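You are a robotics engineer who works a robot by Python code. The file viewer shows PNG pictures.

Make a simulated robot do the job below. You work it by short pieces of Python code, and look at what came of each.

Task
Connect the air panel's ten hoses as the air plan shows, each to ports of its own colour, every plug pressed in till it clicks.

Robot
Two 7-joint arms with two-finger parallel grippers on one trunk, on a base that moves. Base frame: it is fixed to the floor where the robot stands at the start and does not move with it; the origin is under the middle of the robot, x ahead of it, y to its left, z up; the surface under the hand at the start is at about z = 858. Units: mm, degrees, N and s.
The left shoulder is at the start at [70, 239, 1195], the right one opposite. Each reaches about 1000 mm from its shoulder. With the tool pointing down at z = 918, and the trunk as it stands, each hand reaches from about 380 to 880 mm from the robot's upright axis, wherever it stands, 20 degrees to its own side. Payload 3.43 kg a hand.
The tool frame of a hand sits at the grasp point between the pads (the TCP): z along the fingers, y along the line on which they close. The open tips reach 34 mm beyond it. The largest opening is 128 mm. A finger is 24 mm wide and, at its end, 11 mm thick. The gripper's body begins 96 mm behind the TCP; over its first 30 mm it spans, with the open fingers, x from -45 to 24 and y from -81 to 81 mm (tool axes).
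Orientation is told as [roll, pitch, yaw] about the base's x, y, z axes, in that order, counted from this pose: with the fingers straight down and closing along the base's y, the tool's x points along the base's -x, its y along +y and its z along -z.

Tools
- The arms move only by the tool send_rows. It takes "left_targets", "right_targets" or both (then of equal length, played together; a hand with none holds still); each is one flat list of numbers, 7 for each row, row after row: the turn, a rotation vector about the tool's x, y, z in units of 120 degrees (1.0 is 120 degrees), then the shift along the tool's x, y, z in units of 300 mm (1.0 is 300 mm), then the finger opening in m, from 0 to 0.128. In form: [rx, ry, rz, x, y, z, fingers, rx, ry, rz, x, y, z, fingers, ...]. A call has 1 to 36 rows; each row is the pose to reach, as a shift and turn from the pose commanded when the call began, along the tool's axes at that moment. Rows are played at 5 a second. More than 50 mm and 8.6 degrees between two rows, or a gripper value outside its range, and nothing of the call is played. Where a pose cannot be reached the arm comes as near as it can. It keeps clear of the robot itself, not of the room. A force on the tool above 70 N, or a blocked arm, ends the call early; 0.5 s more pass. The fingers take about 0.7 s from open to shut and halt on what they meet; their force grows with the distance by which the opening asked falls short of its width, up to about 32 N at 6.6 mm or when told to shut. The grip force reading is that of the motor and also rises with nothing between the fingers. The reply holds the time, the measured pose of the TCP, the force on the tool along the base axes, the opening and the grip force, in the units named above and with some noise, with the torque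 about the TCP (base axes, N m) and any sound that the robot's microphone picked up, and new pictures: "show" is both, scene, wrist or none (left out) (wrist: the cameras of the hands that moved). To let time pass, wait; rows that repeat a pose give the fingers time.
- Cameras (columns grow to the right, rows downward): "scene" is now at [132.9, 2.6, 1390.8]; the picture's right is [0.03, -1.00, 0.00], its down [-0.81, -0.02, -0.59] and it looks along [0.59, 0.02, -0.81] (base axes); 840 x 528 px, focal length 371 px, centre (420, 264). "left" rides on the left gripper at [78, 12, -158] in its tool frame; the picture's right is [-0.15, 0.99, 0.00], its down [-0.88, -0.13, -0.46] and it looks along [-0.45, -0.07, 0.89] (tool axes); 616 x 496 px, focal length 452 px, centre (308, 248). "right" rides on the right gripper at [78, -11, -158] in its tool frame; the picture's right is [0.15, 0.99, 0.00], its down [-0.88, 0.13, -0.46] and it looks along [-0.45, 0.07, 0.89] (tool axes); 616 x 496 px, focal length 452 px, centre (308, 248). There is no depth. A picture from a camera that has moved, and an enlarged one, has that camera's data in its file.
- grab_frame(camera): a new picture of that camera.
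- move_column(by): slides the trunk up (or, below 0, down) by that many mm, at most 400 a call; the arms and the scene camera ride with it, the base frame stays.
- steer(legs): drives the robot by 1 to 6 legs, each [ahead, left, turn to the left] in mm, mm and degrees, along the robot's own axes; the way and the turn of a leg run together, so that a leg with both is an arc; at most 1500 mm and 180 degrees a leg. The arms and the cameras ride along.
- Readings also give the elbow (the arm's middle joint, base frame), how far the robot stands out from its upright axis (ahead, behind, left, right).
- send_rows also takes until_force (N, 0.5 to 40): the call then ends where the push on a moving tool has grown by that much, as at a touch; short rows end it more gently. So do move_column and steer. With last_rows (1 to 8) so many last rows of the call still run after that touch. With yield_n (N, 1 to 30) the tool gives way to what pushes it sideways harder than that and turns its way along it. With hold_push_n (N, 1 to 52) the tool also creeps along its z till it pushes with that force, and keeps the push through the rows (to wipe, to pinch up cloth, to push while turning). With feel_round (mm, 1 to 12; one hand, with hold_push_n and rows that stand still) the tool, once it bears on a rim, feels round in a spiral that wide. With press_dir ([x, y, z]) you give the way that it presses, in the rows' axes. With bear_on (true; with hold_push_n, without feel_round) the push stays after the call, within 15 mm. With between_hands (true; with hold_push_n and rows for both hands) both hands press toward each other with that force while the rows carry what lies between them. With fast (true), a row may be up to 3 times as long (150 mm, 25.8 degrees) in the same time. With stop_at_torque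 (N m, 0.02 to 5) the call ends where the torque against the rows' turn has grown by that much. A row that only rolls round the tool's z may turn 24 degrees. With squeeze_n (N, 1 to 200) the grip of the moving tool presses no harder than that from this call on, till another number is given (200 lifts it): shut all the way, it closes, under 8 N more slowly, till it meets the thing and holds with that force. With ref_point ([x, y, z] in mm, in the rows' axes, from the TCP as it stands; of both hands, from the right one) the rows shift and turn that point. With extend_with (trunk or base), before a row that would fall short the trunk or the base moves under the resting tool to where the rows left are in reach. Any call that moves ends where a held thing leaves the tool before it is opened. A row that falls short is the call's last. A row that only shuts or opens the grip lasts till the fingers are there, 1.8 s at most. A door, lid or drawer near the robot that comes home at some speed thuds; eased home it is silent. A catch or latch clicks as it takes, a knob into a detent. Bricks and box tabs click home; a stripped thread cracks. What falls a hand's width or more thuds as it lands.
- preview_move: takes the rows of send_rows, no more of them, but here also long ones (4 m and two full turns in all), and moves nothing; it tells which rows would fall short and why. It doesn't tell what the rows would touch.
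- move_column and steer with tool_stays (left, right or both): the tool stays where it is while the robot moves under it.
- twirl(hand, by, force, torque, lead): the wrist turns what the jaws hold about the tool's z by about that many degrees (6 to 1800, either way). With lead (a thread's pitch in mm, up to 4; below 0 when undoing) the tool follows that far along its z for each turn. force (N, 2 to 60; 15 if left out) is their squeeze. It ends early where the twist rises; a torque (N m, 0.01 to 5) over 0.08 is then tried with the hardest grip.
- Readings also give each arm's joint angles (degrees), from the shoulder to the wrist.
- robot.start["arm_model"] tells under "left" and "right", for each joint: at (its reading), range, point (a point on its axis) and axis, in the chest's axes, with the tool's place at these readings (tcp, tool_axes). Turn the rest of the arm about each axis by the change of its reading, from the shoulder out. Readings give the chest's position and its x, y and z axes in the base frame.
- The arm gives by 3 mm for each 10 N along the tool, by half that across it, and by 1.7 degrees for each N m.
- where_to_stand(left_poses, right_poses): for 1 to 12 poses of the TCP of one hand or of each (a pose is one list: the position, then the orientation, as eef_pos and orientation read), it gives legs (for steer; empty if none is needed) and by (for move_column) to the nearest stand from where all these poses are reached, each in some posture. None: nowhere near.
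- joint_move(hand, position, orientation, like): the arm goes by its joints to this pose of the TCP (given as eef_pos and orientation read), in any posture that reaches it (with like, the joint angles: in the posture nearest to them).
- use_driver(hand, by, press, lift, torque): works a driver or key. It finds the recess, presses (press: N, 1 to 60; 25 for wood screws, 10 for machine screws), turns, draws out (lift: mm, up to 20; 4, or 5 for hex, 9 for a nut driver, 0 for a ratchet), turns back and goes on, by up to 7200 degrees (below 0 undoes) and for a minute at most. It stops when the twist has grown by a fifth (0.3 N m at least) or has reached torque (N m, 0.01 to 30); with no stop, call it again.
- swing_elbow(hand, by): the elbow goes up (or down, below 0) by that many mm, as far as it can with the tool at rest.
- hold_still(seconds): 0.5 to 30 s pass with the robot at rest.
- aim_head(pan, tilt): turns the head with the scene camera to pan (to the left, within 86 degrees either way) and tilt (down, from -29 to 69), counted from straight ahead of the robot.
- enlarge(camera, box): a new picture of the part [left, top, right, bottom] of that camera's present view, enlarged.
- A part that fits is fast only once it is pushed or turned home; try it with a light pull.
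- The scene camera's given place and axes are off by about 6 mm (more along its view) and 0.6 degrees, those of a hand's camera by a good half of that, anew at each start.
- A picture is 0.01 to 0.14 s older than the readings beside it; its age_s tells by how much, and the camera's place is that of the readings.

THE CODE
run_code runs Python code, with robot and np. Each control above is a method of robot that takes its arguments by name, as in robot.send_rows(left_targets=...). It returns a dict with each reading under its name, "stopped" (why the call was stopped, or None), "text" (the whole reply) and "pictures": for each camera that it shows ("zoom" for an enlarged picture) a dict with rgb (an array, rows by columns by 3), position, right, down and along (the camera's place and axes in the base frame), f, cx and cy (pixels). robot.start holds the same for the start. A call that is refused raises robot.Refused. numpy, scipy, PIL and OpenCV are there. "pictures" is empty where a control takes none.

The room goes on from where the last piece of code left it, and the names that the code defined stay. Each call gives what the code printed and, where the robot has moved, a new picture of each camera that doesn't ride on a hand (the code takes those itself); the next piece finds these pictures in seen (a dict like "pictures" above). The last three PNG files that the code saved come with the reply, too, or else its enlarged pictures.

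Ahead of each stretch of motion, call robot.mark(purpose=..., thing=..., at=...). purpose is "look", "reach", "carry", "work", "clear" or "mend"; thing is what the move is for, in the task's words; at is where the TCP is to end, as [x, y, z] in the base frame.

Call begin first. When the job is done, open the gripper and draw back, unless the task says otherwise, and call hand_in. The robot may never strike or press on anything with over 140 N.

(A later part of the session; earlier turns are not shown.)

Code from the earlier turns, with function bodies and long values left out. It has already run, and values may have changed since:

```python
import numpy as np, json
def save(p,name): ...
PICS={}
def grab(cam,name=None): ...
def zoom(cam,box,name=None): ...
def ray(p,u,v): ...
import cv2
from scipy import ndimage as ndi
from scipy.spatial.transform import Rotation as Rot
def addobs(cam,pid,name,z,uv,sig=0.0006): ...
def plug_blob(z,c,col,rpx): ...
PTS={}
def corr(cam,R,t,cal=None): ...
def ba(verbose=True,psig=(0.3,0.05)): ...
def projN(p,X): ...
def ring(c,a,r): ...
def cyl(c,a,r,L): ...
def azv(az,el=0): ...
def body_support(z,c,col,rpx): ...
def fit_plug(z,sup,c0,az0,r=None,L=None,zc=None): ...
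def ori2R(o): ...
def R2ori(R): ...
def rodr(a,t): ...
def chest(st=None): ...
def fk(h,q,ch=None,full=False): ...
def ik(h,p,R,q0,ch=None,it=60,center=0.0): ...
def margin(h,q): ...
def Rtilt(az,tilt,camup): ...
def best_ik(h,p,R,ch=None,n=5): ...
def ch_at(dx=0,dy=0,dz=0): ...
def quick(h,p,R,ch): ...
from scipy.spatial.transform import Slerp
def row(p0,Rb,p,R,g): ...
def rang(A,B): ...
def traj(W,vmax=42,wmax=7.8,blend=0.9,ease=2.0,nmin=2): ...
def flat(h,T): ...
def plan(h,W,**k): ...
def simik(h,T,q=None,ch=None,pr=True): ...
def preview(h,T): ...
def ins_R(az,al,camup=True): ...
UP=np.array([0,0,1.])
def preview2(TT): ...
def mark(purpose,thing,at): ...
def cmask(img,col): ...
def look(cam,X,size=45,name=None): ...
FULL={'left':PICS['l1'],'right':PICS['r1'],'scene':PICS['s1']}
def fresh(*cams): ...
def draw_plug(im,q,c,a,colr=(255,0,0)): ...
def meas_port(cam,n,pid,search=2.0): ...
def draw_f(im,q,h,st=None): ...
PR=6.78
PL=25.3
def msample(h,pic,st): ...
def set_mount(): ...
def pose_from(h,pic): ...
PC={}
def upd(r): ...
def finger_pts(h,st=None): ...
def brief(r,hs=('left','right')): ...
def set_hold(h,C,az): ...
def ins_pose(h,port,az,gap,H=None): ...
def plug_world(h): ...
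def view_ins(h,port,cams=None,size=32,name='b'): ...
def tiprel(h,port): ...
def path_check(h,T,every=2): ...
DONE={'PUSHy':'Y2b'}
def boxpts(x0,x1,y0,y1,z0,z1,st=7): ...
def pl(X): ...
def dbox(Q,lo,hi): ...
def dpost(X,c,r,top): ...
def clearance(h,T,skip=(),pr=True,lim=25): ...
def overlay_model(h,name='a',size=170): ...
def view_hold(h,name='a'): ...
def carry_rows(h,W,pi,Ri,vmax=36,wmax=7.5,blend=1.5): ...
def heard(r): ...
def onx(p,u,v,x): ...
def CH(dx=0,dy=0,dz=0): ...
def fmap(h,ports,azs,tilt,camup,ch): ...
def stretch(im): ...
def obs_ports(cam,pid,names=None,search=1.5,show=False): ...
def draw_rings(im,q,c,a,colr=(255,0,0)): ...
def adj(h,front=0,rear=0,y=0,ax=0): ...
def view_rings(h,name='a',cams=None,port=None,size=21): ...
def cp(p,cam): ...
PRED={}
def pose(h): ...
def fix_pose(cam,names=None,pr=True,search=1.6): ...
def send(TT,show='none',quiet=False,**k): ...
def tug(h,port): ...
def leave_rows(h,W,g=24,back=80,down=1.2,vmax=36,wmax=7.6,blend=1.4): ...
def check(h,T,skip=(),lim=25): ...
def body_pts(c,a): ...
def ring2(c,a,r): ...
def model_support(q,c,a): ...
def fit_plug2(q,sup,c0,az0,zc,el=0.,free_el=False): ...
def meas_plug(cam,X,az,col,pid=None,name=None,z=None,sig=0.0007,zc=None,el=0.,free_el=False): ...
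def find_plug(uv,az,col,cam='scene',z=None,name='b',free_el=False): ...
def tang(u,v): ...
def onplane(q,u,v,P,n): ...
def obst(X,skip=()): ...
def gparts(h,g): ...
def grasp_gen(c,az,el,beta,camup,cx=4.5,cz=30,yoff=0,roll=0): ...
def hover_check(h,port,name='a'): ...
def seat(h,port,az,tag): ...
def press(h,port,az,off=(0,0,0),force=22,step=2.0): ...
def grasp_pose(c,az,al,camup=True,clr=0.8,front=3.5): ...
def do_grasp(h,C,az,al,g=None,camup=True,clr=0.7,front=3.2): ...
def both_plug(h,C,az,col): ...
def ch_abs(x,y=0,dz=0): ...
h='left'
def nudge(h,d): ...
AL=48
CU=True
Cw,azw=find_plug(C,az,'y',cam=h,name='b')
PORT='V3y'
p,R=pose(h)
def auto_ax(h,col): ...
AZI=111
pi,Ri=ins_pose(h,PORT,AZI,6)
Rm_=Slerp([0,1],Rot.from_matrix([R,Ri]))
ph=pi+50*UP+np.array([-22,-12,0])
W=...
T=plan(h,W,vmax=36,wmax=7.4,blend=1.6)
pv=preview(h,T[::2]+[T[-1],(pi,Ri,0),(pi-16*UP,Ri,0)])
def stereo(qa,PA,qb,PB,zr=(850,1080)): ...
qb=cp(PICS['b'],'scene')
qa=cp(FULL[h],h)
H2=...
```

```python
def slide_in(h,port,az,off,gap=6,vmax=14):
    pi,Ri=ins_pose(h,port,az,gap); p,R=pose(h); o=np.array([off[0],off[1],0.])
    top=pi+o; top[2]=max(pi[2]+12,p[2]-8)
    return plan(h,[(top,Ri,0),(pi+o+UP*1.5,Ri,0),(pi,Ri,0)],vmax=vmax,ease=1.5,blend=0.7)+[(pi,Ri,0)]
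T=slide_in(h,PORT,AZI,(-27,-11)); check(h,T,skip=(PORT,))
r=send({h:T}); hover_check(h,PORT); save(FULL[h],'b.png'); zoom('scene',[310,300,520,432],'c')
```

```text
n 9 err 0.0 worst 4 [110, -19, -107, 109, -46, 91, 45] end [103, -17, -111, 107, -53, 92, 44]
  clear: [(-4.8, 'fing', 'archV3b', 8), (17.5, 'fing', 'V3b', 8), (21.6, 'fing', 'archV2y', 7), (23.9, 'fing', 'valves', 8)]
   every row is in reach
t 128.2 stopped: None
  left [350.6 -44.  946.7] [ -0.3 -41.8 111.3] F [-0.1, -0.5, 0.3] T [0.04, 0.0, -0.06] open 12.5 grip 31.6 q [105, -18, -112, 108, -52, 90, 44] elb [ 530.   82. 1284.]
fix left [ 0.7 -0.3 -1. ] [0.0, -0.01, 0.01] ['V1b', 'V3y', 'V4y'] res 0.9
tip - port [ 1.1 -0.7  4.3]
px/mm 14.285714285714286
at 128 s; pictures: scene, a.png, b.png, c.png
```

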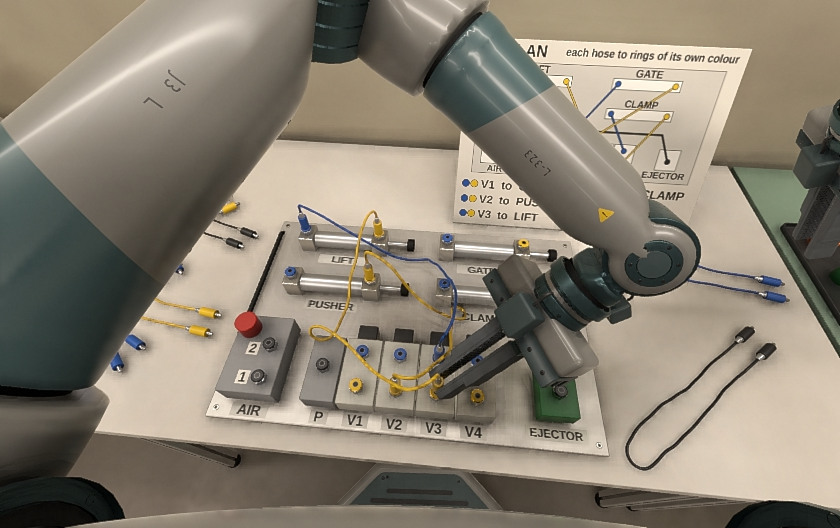

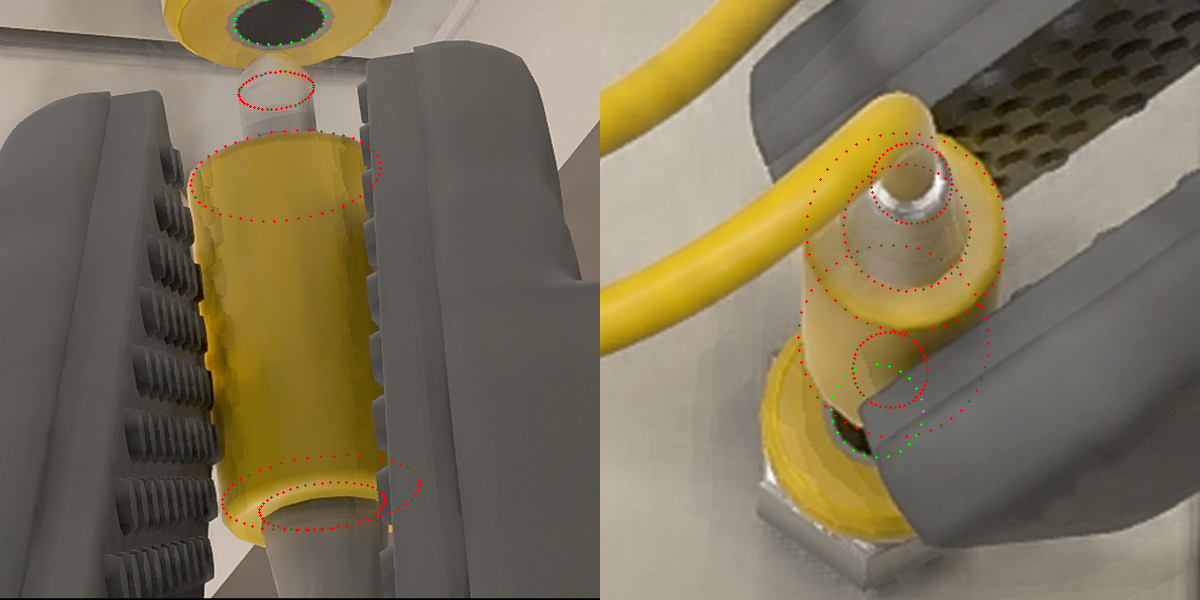

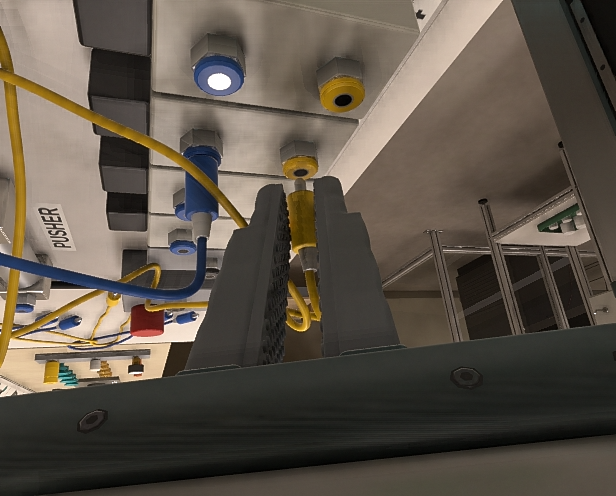

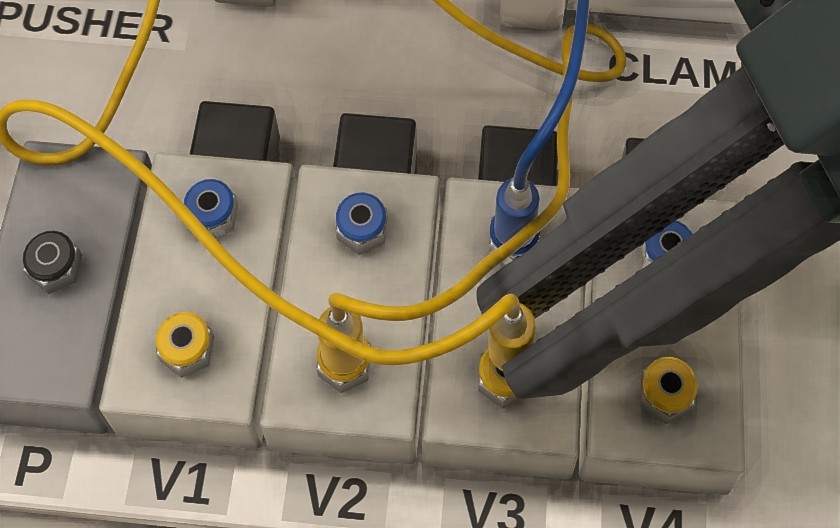

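```python
mark('work','press the yellow plug into the V3 yellow port',pi-15*UP)
ok=seat(h,PORT,AZI,'Y1a'); print(ok)
fix_pose('scene'); save(FULL['right'] if 'right' in PC else grab('right'),'a.png'); zoom('scene',[310,300,520,432],'c')
```

```text
t 131.3 stopped: stopped in row 12 (left hand): the force on the tool changed by as much as was asked; the commanded pose now lies on the row's line, as far along as the tool got
  left [349.9 -42.7 931.5] [ -0.  -43.2 111.1] F [0.0, 0.7, 2.8] T [0.11, 0.08, 0.01] open 12.5 grip 31.8 q [102, -18, -113, 107, -53, 91, 44] elb [ 533.   76. 1264.]
  >> heard: snap
tip - port [-0.8  1.8 -9.2] ['heard: snap']
tug: mean force [-0.35, 0.57, -4.35] rise 1.0 []
True
fix scene [ 0.  0. -0.] [0.0, 0.0, 0.0] 14 res 0.4
at 132 s; pictures: scene, a.png, c.png
```

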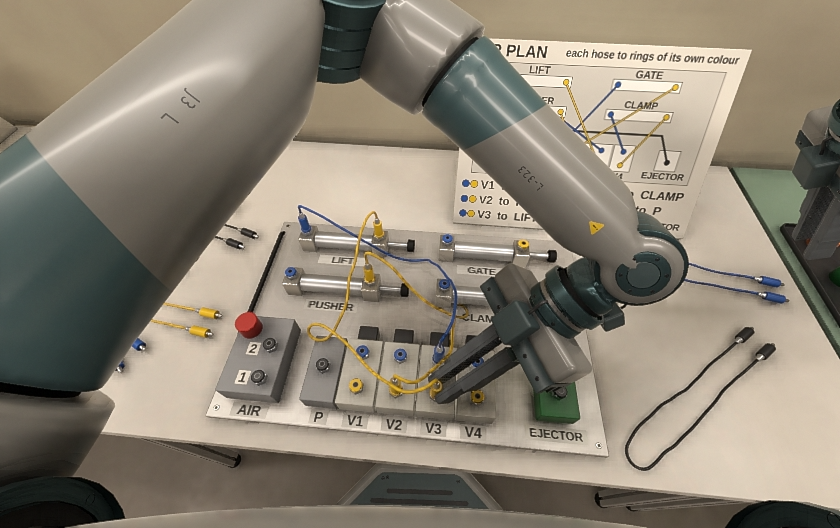

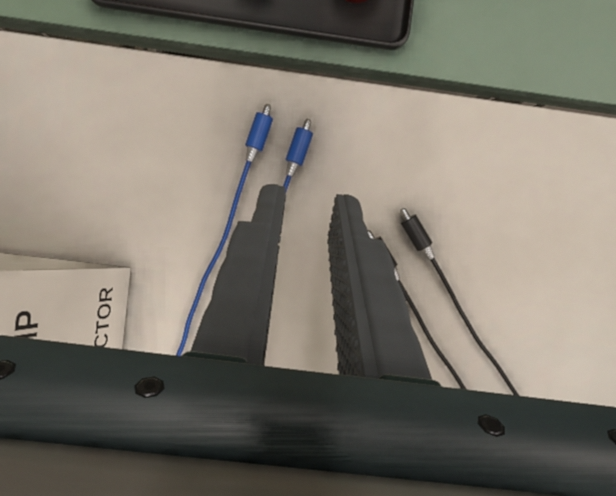

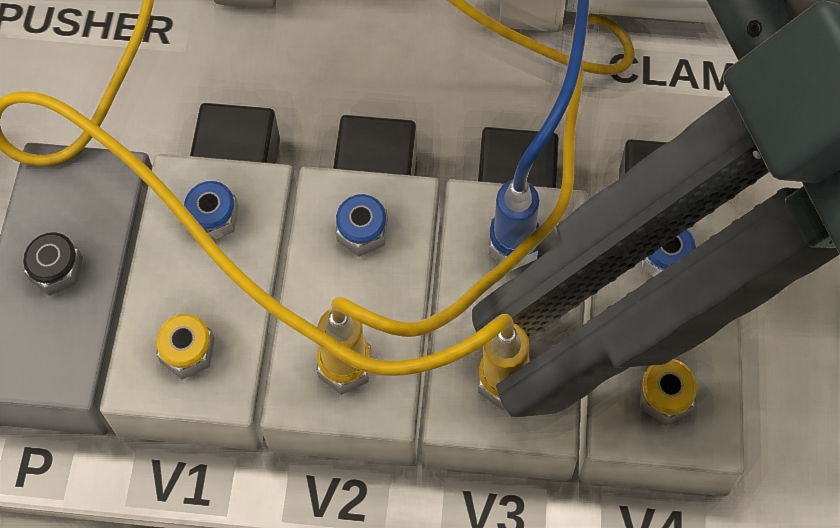

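```python
p,R=pose(h); Rp=Rtilt(-100,30,True); Rm_=Slerp([0,1],Rot.from_matrix([R,Rp]))
T=leave_rows(h,[(np.array([450,60,1075.]),Rm_(0.35).as_matrix(),21),(np.array([580,450,1040.]),Rp,21.5)],g=18.5,down=1.5,back=135,vmax=40,wmax=7)
ok=check(h,T,skip=(PORT,),lim=50); path_check(h,T,3)
if ok:
    mark('clear','yellow plug in the V3 yellow port',T[-1][0]-[90,0,0])
    r=send({h:T})
    if not heard(r):
        r=upd(robot.steer(legs=[[-90,0,0]])); PRED.clear(); brief(r); print(r['robot x, y, heading'])
        fix_pose('scene'); save(FULL['left'],'a.png'); zoom('scene',[240,170,600,396],'b')
```

```text
n 23 err 0.1 worst 2 [108, -21, -104, 93, -47, 102, 38] end [104, 76, -100, 95, -56, 88, -81]
  clear: [(-8.2, 'fing', 'archV3b', 0), (8.1, 'fing', 'valves', 0), (10.0, 'fing', 'V3b', 0), (17.5, 'fing', 'V4y', 2), (30.0, 'fing', 'archV2y', 0), (31.5, 'fing', 'V4b', 2), (33.0, 'fing', 'V2y', 0), (40.3, 'fing', 'V2b', 0), (41.1, 'fing', 'plate', 0)]
   every row is in reach
   tcp [350.1 -43.1 931.5] low tip z 898 cam [ 398.4 -200.   997. ]
   tcp [359.8 -67.8 960.9] low tip z 927 cam [ 408.  -224.7 1026.3]
   tcp [ 390.8 -104.2 1035.9] low tip z 1002 cam [ 435.6 -258.3 1109.9]
   tcp [ 429.7    3.  1061.8] low tip z 1025 cam [ 458.6 -130.6 1173.7]
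   tcp [ 467.9  113.6 1070.2] low tip z 1033 cam [ 482.8    9.6 1212.2]
   tcp [ 505.2  225.7 1060.1] low tip z 1024 cam [ 509.   157.2 1222.9]
   tcp [ 542.6  337.9 1050.1] low tip z 1013 cam [ 538.2  309.4 1224.4]
   tcp [ 576.9  440.7 1040.8] low tip z 1005 cam [ 567.9  450.9 1217. ]
   tcp [ 580.  450. 1040.] low tip z 1005 cam [ 570.7  463.8 1215.9]
at 132 s; pictures: scene
```

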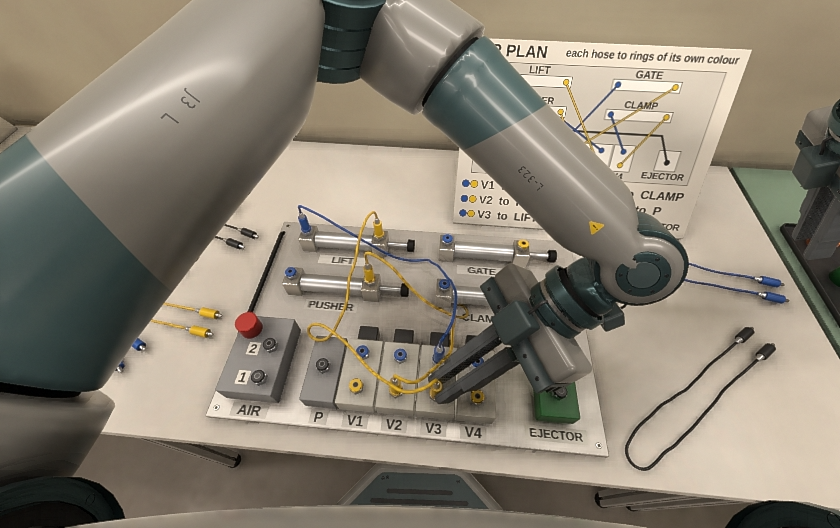

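```python
def check(h,T,skip=(),lim=25):
    simik(h,T); L=clearance(h,T,skip=skip,lim=lim); pv=preview(h,T[:36]); print('  ',pv)
    return pv.startswith('every') and all(l[0]>(-10 if l[2].startswith('arch') else 0) for l in L) and len(T)<=36
mark('clear','yellow plug in the V3 yellow port',T[-1][0]-[90,0,0])
r=send({h:T})
if not heard(r):
    r=upd(robot.steer(legs=[[-90,0,0]])); PRED.clear(); brief(r); print(r['robot x, y, heading'])
    fix_pose('scene'); save(FULL['left'],'a.png'); zoom('scene',[240,170,600,396],'b')
```

```text
t 138.1 stopped: None
  left [ 581.8  447.7 1045.2] [-0.2 29.8 79.8] F [-0.5, 0.4, 0.1] T [0.0, -0.02, 0.01] open 20.6 grip 0.1 q [96, 76, -88, 96, -59, 91, -78] elb [ 273.  648. 1206.]
t 140.0 stopped: None
  left [ 491.9  447.4 1045.3] [-0.2 29.8 79.8] F [0.0, -0.6, -0.4] T [-0.02, 0.0, -0.05] open 20.6 grip 0.1 q [96, 76, -88, 96, -59, 91, -78] elb [ 184.  648. 1210.]
  right [ 432.6 -498.7 1021.3] [ 0.1 25.  85.4] F [0.6, 0.1, 0.4] T [-0.03, 0.02, -0.04] open 21.3 grip 0.1 q [115, 72, -112, 124, -98, 108, 143] elb [ 195. -636. 1251.]
[-20.9, 1.1, 0.2]
fix scene [ 0.1  0.  -0. ] [0.0, 0.01, -0.01] 18 res 1.0
at 140 s; pictures: scene, a.png, b.png
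```

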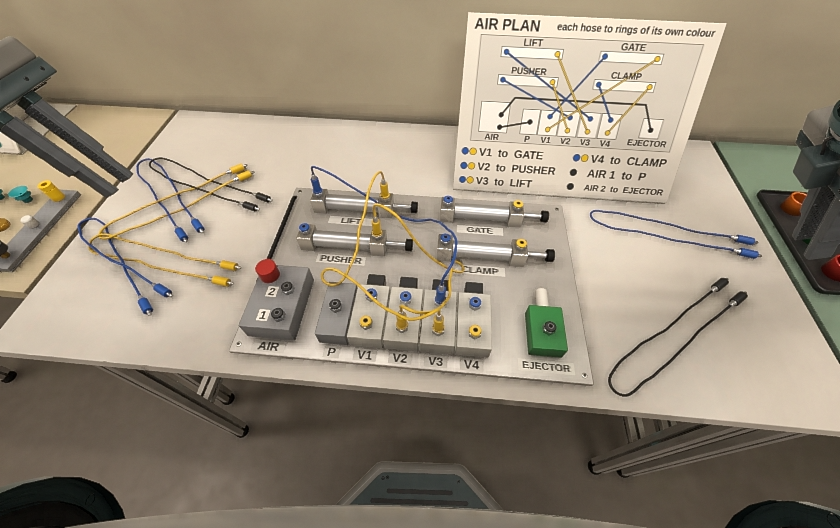

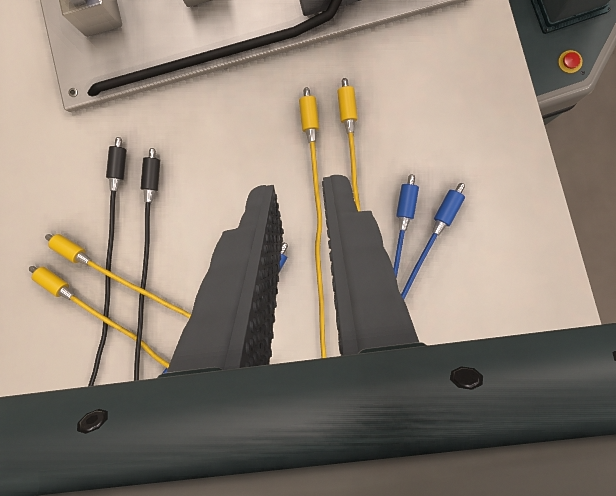

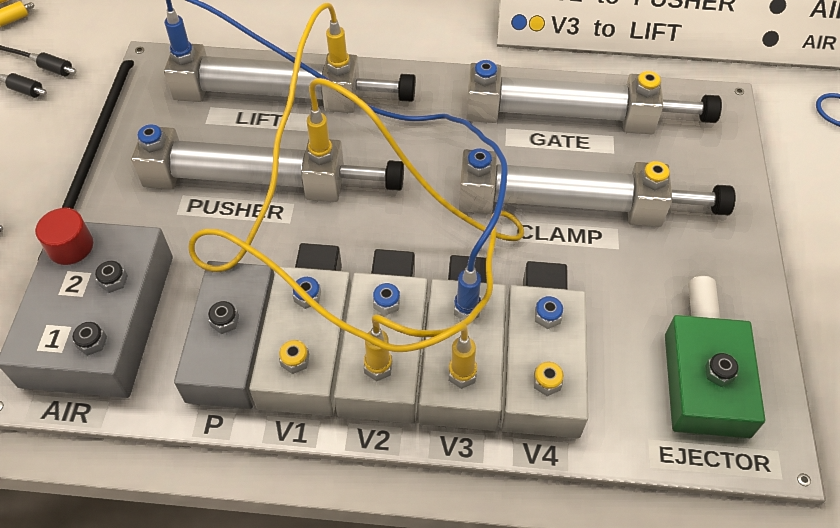

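```python
h='right'; AL=50; CU=True
C,az=find_plug(PTS['B4b'],-106,'b',name='c')
pg,Rg,ct,at=grasp_pose(C,az,AL,CU)
T=plan(h,[(pg+85*UP,Rg,21.5),(pg+32*UP,Rg,21.5)],vmax=32,wmax=6,blend=1.2)
ok=check(h,T+[(pg,Rg,21.5)],lim=60)
HH=dict(c=ct,a=at)
for port,azs in (('CLAMPb',(80,100,120)),('V4b',(90,105,120,135))):
    for a_ in azs:
        pi,Ri=ins_pose(h,port,a_,0,HH); print(port,a_,preview(h,[(pg,Rg,21),(pg+120*UP,Rg,0),(pi+90*UP,Ri,0),(pi-10*UP,Ri,0)])[:150])
if ok:
    mark('reach','blue hose for V4 to CLAMP, first plug',pg)
    r=send({h:T}); print('target',T[-1][0]); save(FULL[h],'a.png')
    Cw,azw=find_plug(C,az,'b',cam=h,name='b'); print(Cw-C)
```

```text
plug scene [ 522.6 -569.1  856.1] az -105.8 res 0.37 el 0.0
n 10 err 0.0 worst 7 [106, 53, -126, 100, -108, 108, 150] end [92, 52, -119, 95, -116, 107, 151]
  clear: [(1.0, 'fing', 'table', 9), (59.5, 'body', 'plan', 9)]
   every row is in reach
CLAMPb 80 every row is in reach
CLAMPb 100 every row is in reach
CLAMPb 120 every row is in reach
V4b 90 every row is in reach
V4b 105 every row is in reach
V4b 120 every row is in reach
V4b 135 every row is in reach
t 143.0 stopped: None
  right [ 527.2 -551.2  913.1] [ 0.1 49.9 74.1] F [0.7, 0.8, 0.5] T [0.0, 0.01, -0.01] open 21.3 grip 0.1 q [98, 53, -122, 98, -112, 108, 151] elb [ 332. -559. 1218.]
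target [ 528.  -550.   913.2]
plug right [ 521.7 -568.3  856.1] az -106.0 res 0.26 el 0.0
[-0.9  0.8  0. ]
at 143 s; pictures: scene, c.png, a.png, b.png
```

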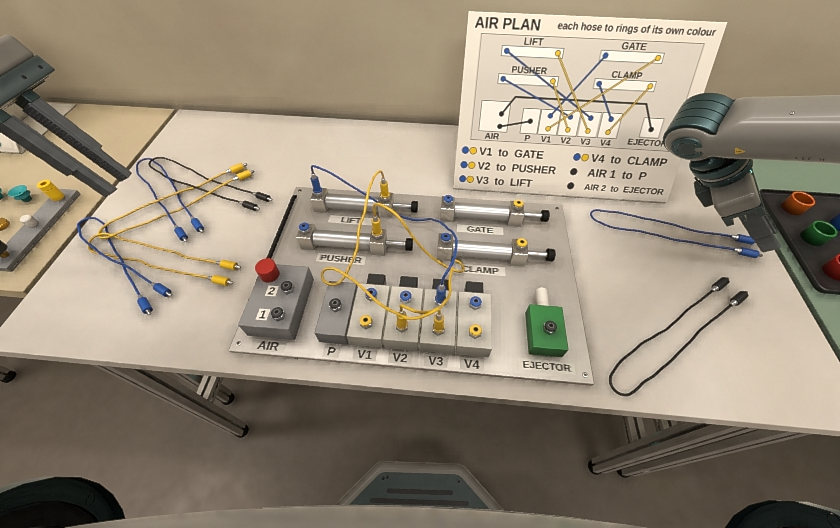

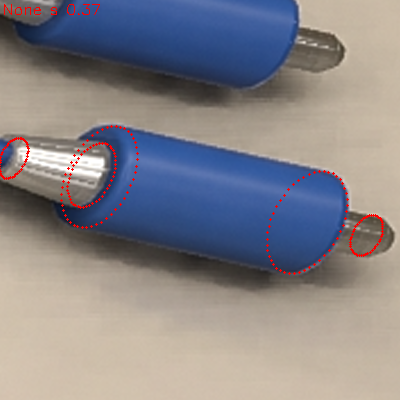

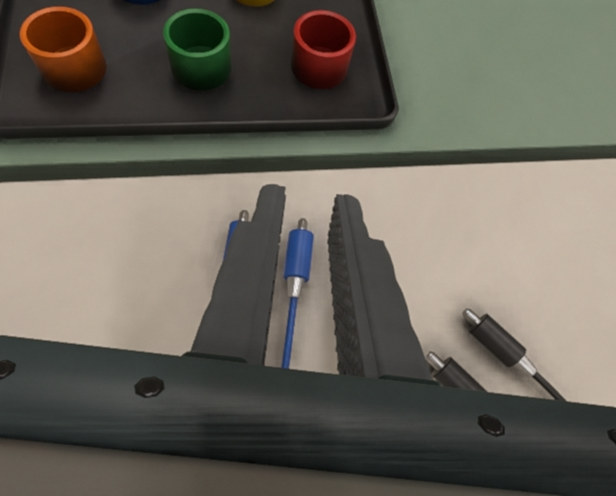

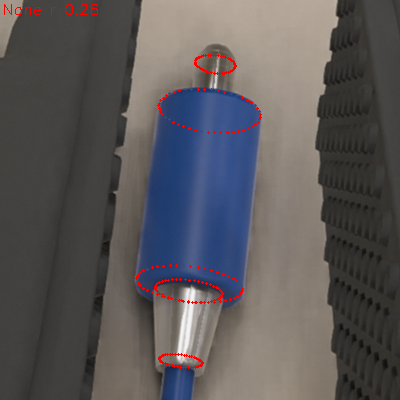

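```python
do_grasp(h,Cw,azw,AL,camup=CU); auto_ax(h,'b'); view_rings(h,'c',cams=(h,))
AZI=92; PORT='CLAMPb'
p,R=pose(h); pi,Ri=ins_pose(h,PORT,AZI,6); Rm_=Slerp([0,1],Rot.from_matrix([R,Ri]))
ph=pi+45*UP+np.array([0,-35,0])
W=[(p+np.array([0,15,100]),R,0),(np.array([515,-330,1035.]),Rm_(0.6).as_matrix(),0),(ph+np.array([0,-25,40]),Ri,0),(ph,Ri,0)]
T=plan(h,W,vmax=36,wmax=7,blend=1.6)
if check(h,T,skip=(PORT,),lim=50):
    mark('carry','blue hose, first plug to CLAMP blue port',pi-15*UP)
    r=send({h:T}); fix_pose('scene'); fix_pose(h); save(FULL[h],'a.png'); zoom('scene',[380,180,620,331],'b'); print(tiprel(h,PORT))
```

```text
t 144.8 stopped: None
  right [ 526.7 -549.1  880.6] [-0.  50.1 74. ] F [-0.9, 0.4, 1.7] T [-0.05, 0.05, -0.02] open 12.1 grip 32.4 q [95, 51, -123, 96, -114, 105, 153] elb [ 338. -557. 1201.]
target [ 527.2 -548.8  881.1] [ 0. 50. 74.]
hold [-6.19, 0.0, 31.54] angle 39.9
axial offset 1.15 [1.  1.1 1.2 1.1 1. ]
px/mm 14.285714285714286
n 20 err 0.1 worst 7 [109, 50, -128, 101, -104, 108, 152] end [87, 49, -88, 117, -73, 55, 149]
  clear: [(9.3, 'fing', 'table', 0)]
   every row is in reach
t 149.3 stopped: None
  right [504.7 -91.8 999.7] [ -0.  -40.   91.9] F [0.6, -0.6, 0.6] T [-0.04, 0.03, -0.01] open 12.6 grip 32.6 q [92, 50, -95, 118, -71, 50, 149] elb [ 351. -544. 1200.]
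fix scene [ 0. -0.  0.] [0.0, 0.01, -0.0] 18 res 1.0
fix right [ 0.9  0.9 -1.2] [0.0, -0.01, 0.02] ['GATEb', 'V1b', 'V2b', 'V4b', 'P', 'scrFL'] res 0.7
[  0.3 -34.3  52. ]
at 149 s; pictures: scene, c.png, a.png, b.png
```

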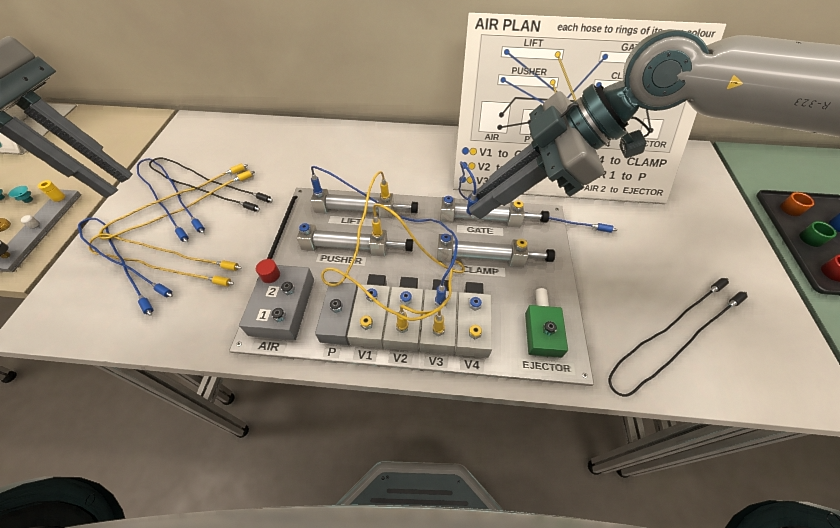

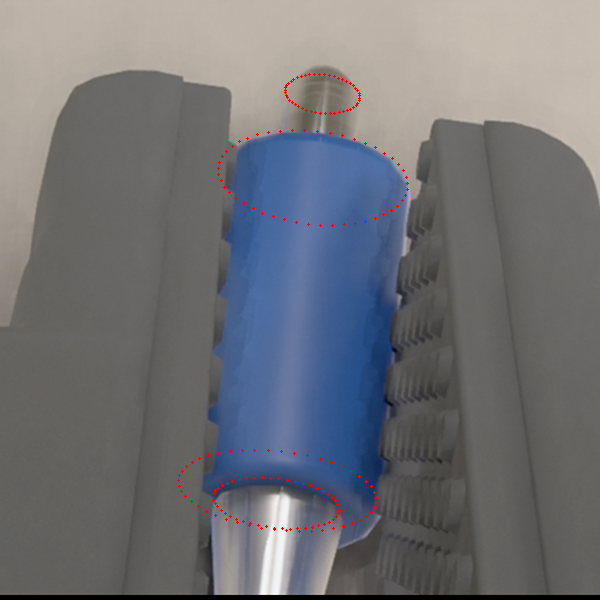

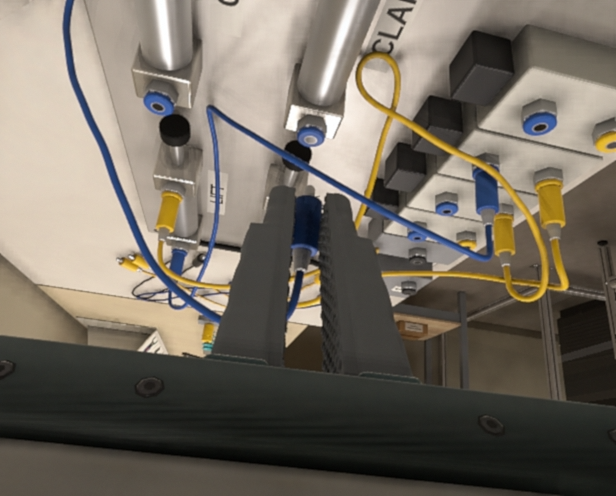

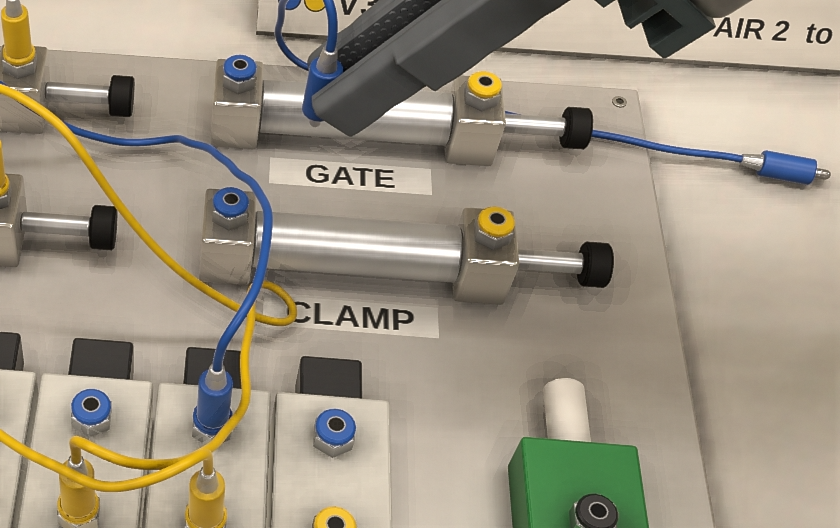

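```python
qb=cp(PICS['b'],'scene'); qa=cp(FULL[h],h)
H2=stereo(qa,[(215,110),(250,133),(275,148),(300,163),(350,193),(400,222),(450,248)],qb,[(140,142),(180,138),(215,155),(250,185),(267,215),(263,260),(245,300),(225,335),(216,365)])
print('rel',H2-PTS[PORT])
H4=stereo(qa,[(215,322),(170,285),(130,205),(95,125)],qb,[(331,45),(331,15),(315,0),(290,3),(278,25),(285,52),(305,66)])
```

```text
(215, 110) [567.6  -7.8 875.1] miss px 0.1
(250, 133) [541.4 -18.5 896.4] miss px 0.1
(275, 148) [524.5 -25.7 909.3] miss px 0.6
(300, 163) [508.6 -30.3 920. ] miss px 0.6
(350, 193) [479.  -38.8 939.8] miss px 0.3
(400, 222) [450.8 -42.4 955. ] miss px 0.5
(450, 248) [420.7 -38.9 964.3] miss px 0.2
rel [[ 63.5  23.8 -28.3]
 [ 37.3  13.1  -7.1]
 [ 20.4   5.9   5.8]
 [  4.5   1.3  16.5]
 [-25.1  -7.2  36.3]
 [-53.3 -10.8  51.5]
 [-83.4  -7.3  60.8]]
(215, 322) [ 538.4  -56.5 1026.1] miss px 54.8
(170, 285) [ 560.4  -59.2 1013.1] miss px 63.9
(130, 205) [588.3 -53.5 974.9] miss px 40.5
(95, 125) [613.4 -59.2 937.3] miss px 14.4
at 149 s; pictures: none, as the robot has not moved
```

```python
T=slide_in(h,PORT,AZI,(0,-30),gap=3.8); check(h,T,skip=(PORT,))
r=send({h:T}); hover_check(h,PORT); save(FULL[h],'b.png'); zoom('scene',[400,195,520,270],'c')
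```

```text
n 9 err 0.0 worst 22 [94, 43, -106, 116, -74, 40, 150] end [94, 43, -106, 116, -74, 40, 150]
  clear: []
   every row is in reach
t 151.4 stopped: None
  right [504.6 -57.7 950.3] [  0.  -39.8  92.4] F [-0.1, 0.3, -0.7] T [-0.03, -0.03, -0.01] open 12.6 grip 32.1 q [89, 45, -99, 117, -78, 45, 152] elb [ 377. -521. 1185.]
fix right [ 0.1  0.4 -0.6] [0.0, 0.01, -0.02] ['GATEb', 'V1b', 'V2b', 'V4b', 'V1y'] res 0.5
tip - port [-0.9 -0.8  3.2]
px/mm 14.285714285714286
at 151 s; pictures: scene, a.png, b.png, c.png
```

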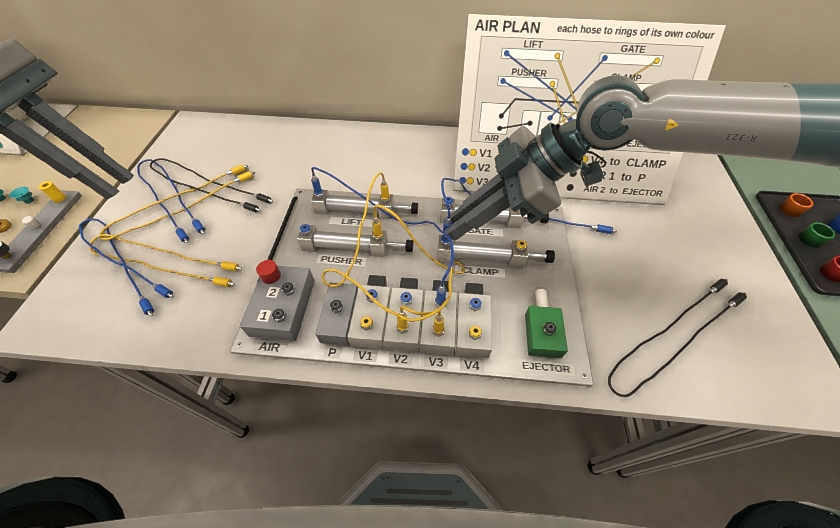

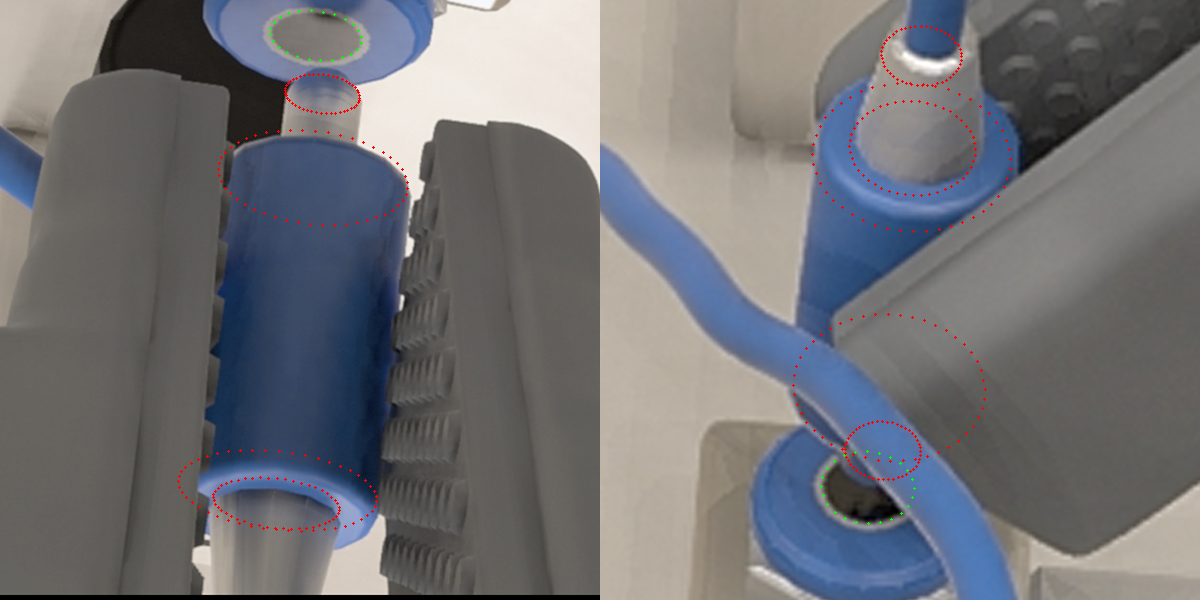

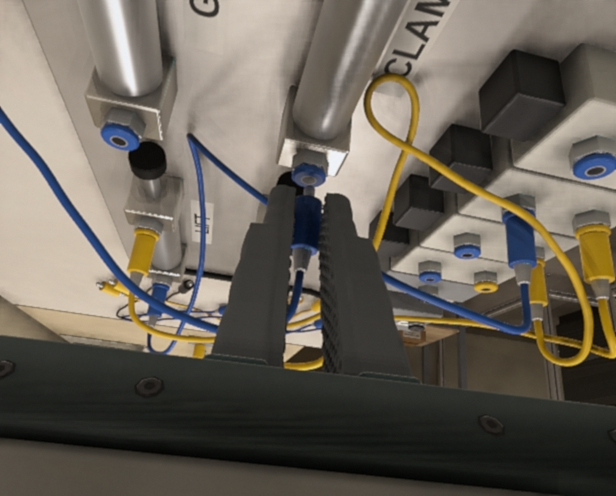

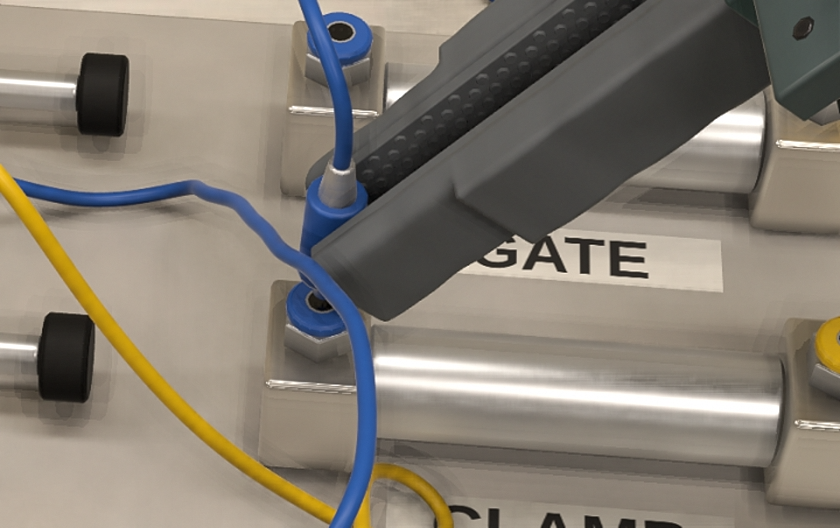

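```python
adj(h,ax=-0.5)
mark('work','press the blue plug into the CLAMP blue port',pi-15*UP)
ok=seat(h,PORT,AZI,'B4b'); print(ok)
hover_check(h,PORT); C,az=find_plug((604,228),-100,'b'); zoom('scene',[420,160,640,298],'c')
```

```text
t 154.0 stopped: None
  right [504.9 -56.9 931.5] [ -0.5 -40.6  92.2] F [-1.2, -4.0, 19.5] T [0.31, 0.08, 0.0] open 12.6 grip 32.2 q [87, 45, -99, 116, -79, 44, 151] elb [ 373. -516. 1174.]
  >> heard: snap
tip - port [ -0.2   0.2 -14.2] ['heard: snap']
tug: mean force [-2.07, -3.3, 18.04] rise 5.4 []
True
fix right [ 0.7  0.5 -0.3] [0.01, 0.02, -0.02] ['GATEb', 'V1b', 'V2b', 'V4b'] res 0.7
tip - port [ 0.   0.3 -9.1]
px/mm 14.285714285714286
plug scene [ 573.8 -330.5  856.1] az -101.9 res 0.25 el -0.0
at 155 s; pictures: scene, a.png, b.png, c.png
```

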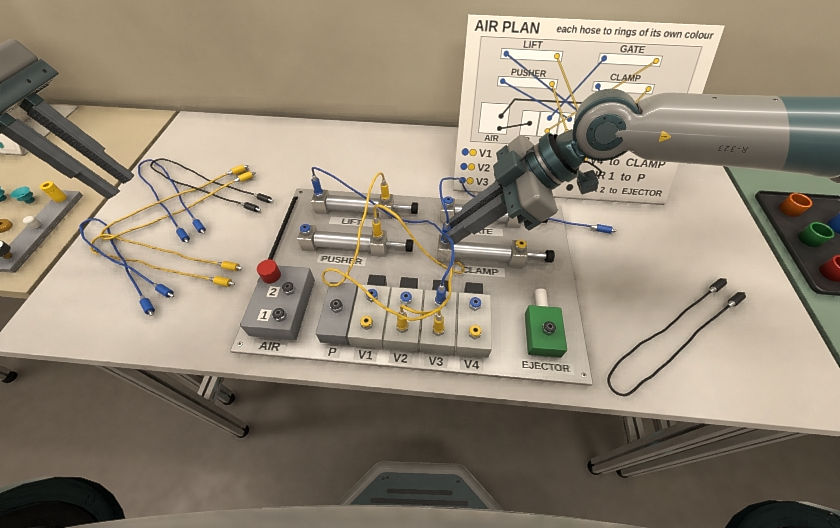

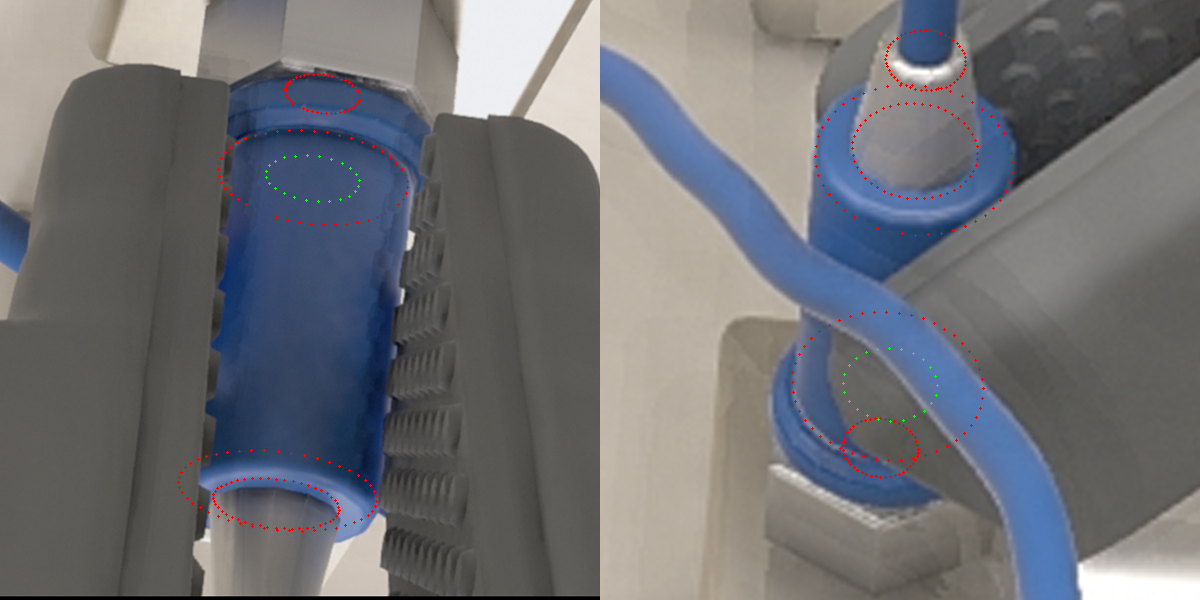

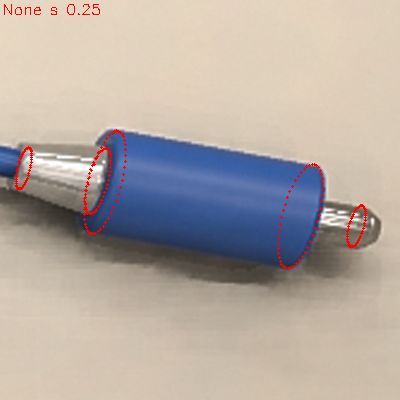

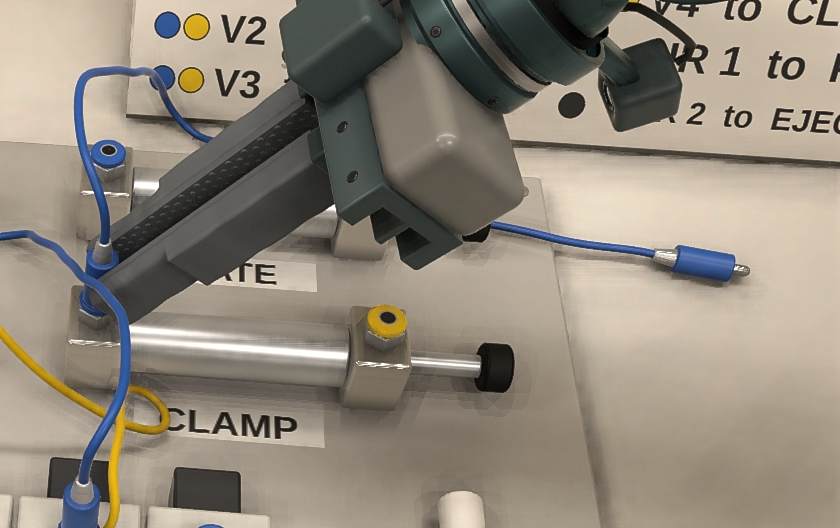

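```python
def tug(h,port,extra=0):
    p,R=pose(h); d0=tiprel(h,port)
    ups=([extra*0.5,extra] if extra>1.5 else [])+[extra+1.2]+[extra+2.4]*3
    r=send({h:[(p+UP*u,R,0) for u in ups]},quiet=True); PRED.clear(); d=tiprel(h,port)
    print('tug: mean force',r.get(h+'_mean force'),'rise %.1f'%(d[2]-d0[2]),heard(r)); return r
def press(h,port,az,off=(0,0,0),force=22,step=2.0):
    X=PTS[port]+np.array(off,float); g0=tiprel(h,port)[2]
    gaps=list(np.arange(min(g0-1.5,4.5),-26,-step))
    T=[ins_pose(h,X,az,g)+(0,) for g in gaps]
    r=send({h:T},until_force=force,quiet=True); PRED.clear(); brief(r,[h]); d=tiprel(h,port); print('tip - port',d,heard(r))
    r['extra']=0 if r['stopped'] else d[2]-gaps[-1]
    return r,d
def seat(h,port,az,tag):
    r,d=press(h,port,az)
    if heard(r)==['heard: snap'] and d[2]<-6.5:
        r=tug(h,port,r['extra'])
        if not heard(r): DONE[port]=tag; return True
    return False
r=tug(h,PORT,8.4); print(r[h+'_force'])
```

```text
tug: mean force [0.76, -1.77, -7.89] rise 0.8 []
[0.4, -1.4, -9.1]
at 156 s; pictures: scene
```

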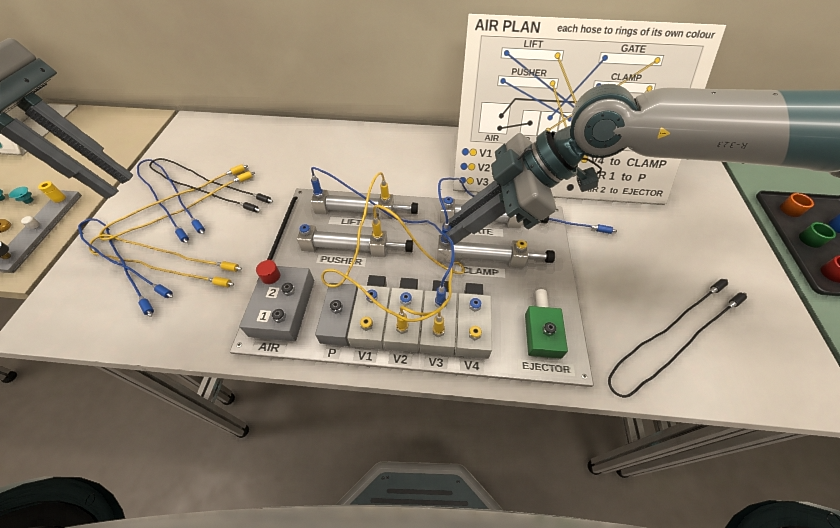

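```python
AL=48; CU=True
pg,Rg,ct,at=grasp_pose(C,az,AL,CU)
T=leave_rows(h,[(pg+125*UP,Rg,26),(pg+70*UP,Rg,26),(pg+32*UP,Rg,26)],g=21,down=3.2,back=110,vmax=36,wmax=7.2)
ok=check(h,T+[(pg,Rg,26)],skip=(PORT,),lim=50); path_check(h,T,3)
if ok:
    mark('reach','blue hose for V4 to CLAMP, second plug',pg)
    r=send({h:T}); print('target',T[-1][0]); save(FULL[h],'a.png')
    Cw,azw=find_plug(C,az,'b',cam=h,name='b'); print(Cw-C)
```

```text
n 23 err 0.1 worst 5 [99, 21, -130, 89, -91, 100, 167] end [99, 21, -130, 89, -91, 100, 167]
  clear: [(1.0, 'fing', 'table', 22), (9.3, 'fing', 'CLAMPblk', 0), (12.7, 'fing', 'CLAMPcyl', 0), (28.3, 'body', 'GATEy', 22), (33.0, 'body', 'plan', 22), (35.1, 'body', 'GATEblk', 22), (35.1, 'body', 'GATErod', 22), (36.0, 'fing', 'GATErod', 22), (38.3, 'fing', 'plate', 22)]
   every row is in reach
   tcp [504.6 -57.1 934.8] low tip z 901 cam [ 521.5 -216.9 1008.3]
   tcp [505.4 -79.7 962.5] low tip z 928 cam [ 522.4 -239.5 1036. ]
   tcp [ 512.5 -140.5 1018.9] low tip z 983 cam [ 528.  -291.1 1110. ]
   tcp [ 529.6 -185.6 1015.8] low tip z 979 cam [ 542.9 -293.8 1154.8]
   tcp [ 546.8 -230.6 1012.6] low tip z 976 cam [ 561.3 -282.  1181. ]
   tcp [ 564.  -275.7 1009.4] low tip z 973 cam [ 583.1 -263.5 1184.6]
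   tcp [ 577.5 -311.3  984.3] low tip z 953 cam [ 602.3 -249.9 1148.1]
   tcp [ 577.7 -311.7  913.8] low tip z 882 cam [ 602.5 -249.8 1077.4]
   tcp [ 577.7 -311.7  913.8] low tip z 882 cam [ 602.5 -249.8 1077.4]
t 161.1 stopped: None
  right [ 576.5 -310.6  913.7] [-0.4 47.6 77.8] F [-0.4, 0.3, -0.2] T [0.0, 0.0, 0.01] open 25.5 grip 0.1 q [101, 23, -127, 93, -91, 104, 167] elb [ 452. -381. 1252.]
target [ 577.7 -311.7  913.8]
plug right [ 572.  -330.8  856.1] az -102.8 res 0.28 el 0.0
[-1.8 -0.3  0. ]
at 161 s; pictures: scene, a.png, b.png
```

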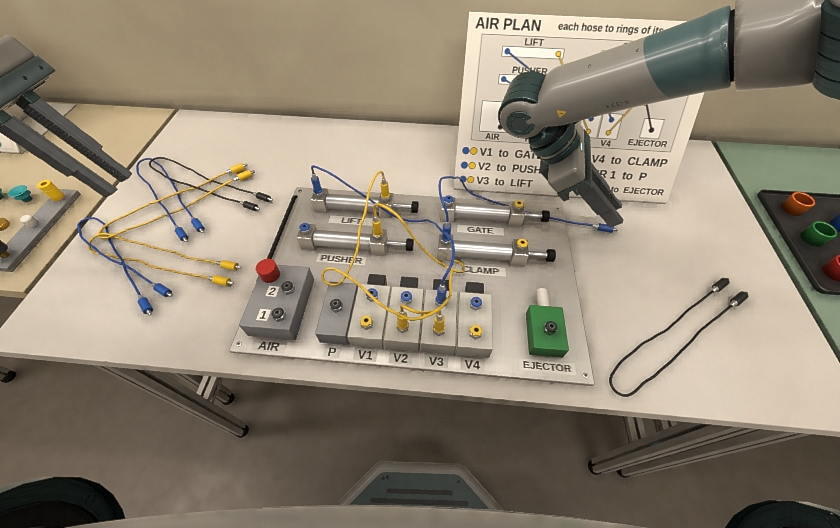

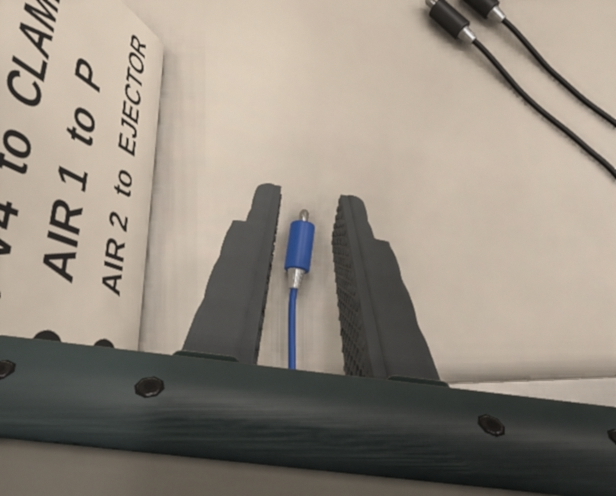

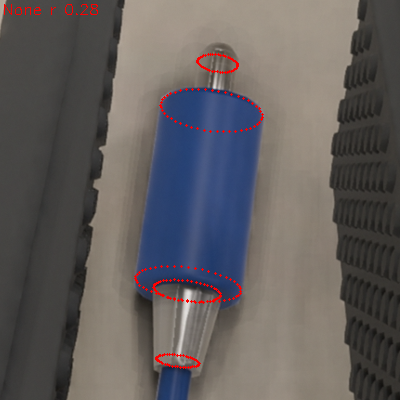

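```python
do_grasp(h,Cw,azw,AL,camup=CU); auto_ax(h,'b')
AZI=108; PORT='V4b'
p,R=pose(h); pi,Ri=ins_pose(h,PORT,AZI,6); Rm_=Slerp([0,1],Rot.from_matrix([R,Ri]))
W=[(p+np.array([0,10,90]),R,0),(np.array([560,-270,1060.]),Rm_(0.35).as_matrix(),0),(np.array([420,-190,1050.]),Rm_(0.8).as_matrix(),0),(pi+np.array([0,-12,60]),Ri,0),(pi+12*UP,Ri,0)]
T=carry_rows(h,W,pi,Ri,vmax=34,wmax=7)
if check(h,T+[(pi-15*UP,Ri,0)],skip=(PORT,),lim=50):
    mark('carry','blue hose, second plug to V4 blue port',pi-15*UP)
    r=send({h:T}); hover_check(h,PORT); save(FULL[h],'b.png'); zoom('scene',[380,160,640,350],'c')
```

```text
t 163.0 stopped: None
  right [ 577.4 -311.4  881.4] [ 0.3 48.  77.5] F [1.7, 0.3, 2.4] T [0.0, -0.04, -0.02] open 12.8 grip 32.0 q [99, 22, -129, 90, -91, 101, 168] elb [ 455. -374. 1233.]
target [ 576.3 -311.7  881.7] [ 0.  48.  77.2]
hold [-5.93, 0.0, 31.63] angle 42.0
axial offset 1.30 [1.2 1.3 0.5 1.3 1.3]
n 23 err 0.2 worst 5 [99, 21, -129, 89, -91, 101, 167] end [55, 50, -59, 128, -81, 71, 142]
  clear: [(8.8, 'fing', 'table', 0), (11.6, 'fing', 'valves', 22), (17.8, 'fing', 'archV3b', 19), (23.2, 'fing', 'V4y', 22), (33.4, 'body', 'GATEy', 0), (34.9, 'fing', 'archV3y', 19), (35.3, 'fing', 'V3b', 20), (37.1, 'body', 'plan', 0), (40.9, 'fing', 'GATErod', 0)]
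   every row is in reach
t 167.8 stopped: None
  right [392.5 -99.3 950.9] [  0.  -42.2 108. ] F [0.2, -0.6, -0.1] T [0.01, -0.01, -0.02] open 12.8 grip 32.2 q [89, 54, -101, 130, -69, 48, 135] elb [ 330. -567. 1182.]
fix right [ 1.2  0.9 -0.5] [-0.0, -0.01, 0.0] ['V1b', 'V4b', 'V4y', 'EJ'] res 0.5
tip - port [1.3 0.5 6.6]
px/mm 14.285714285714286
at 168 s; pictures: scene, a.png, b.png, c.png
```

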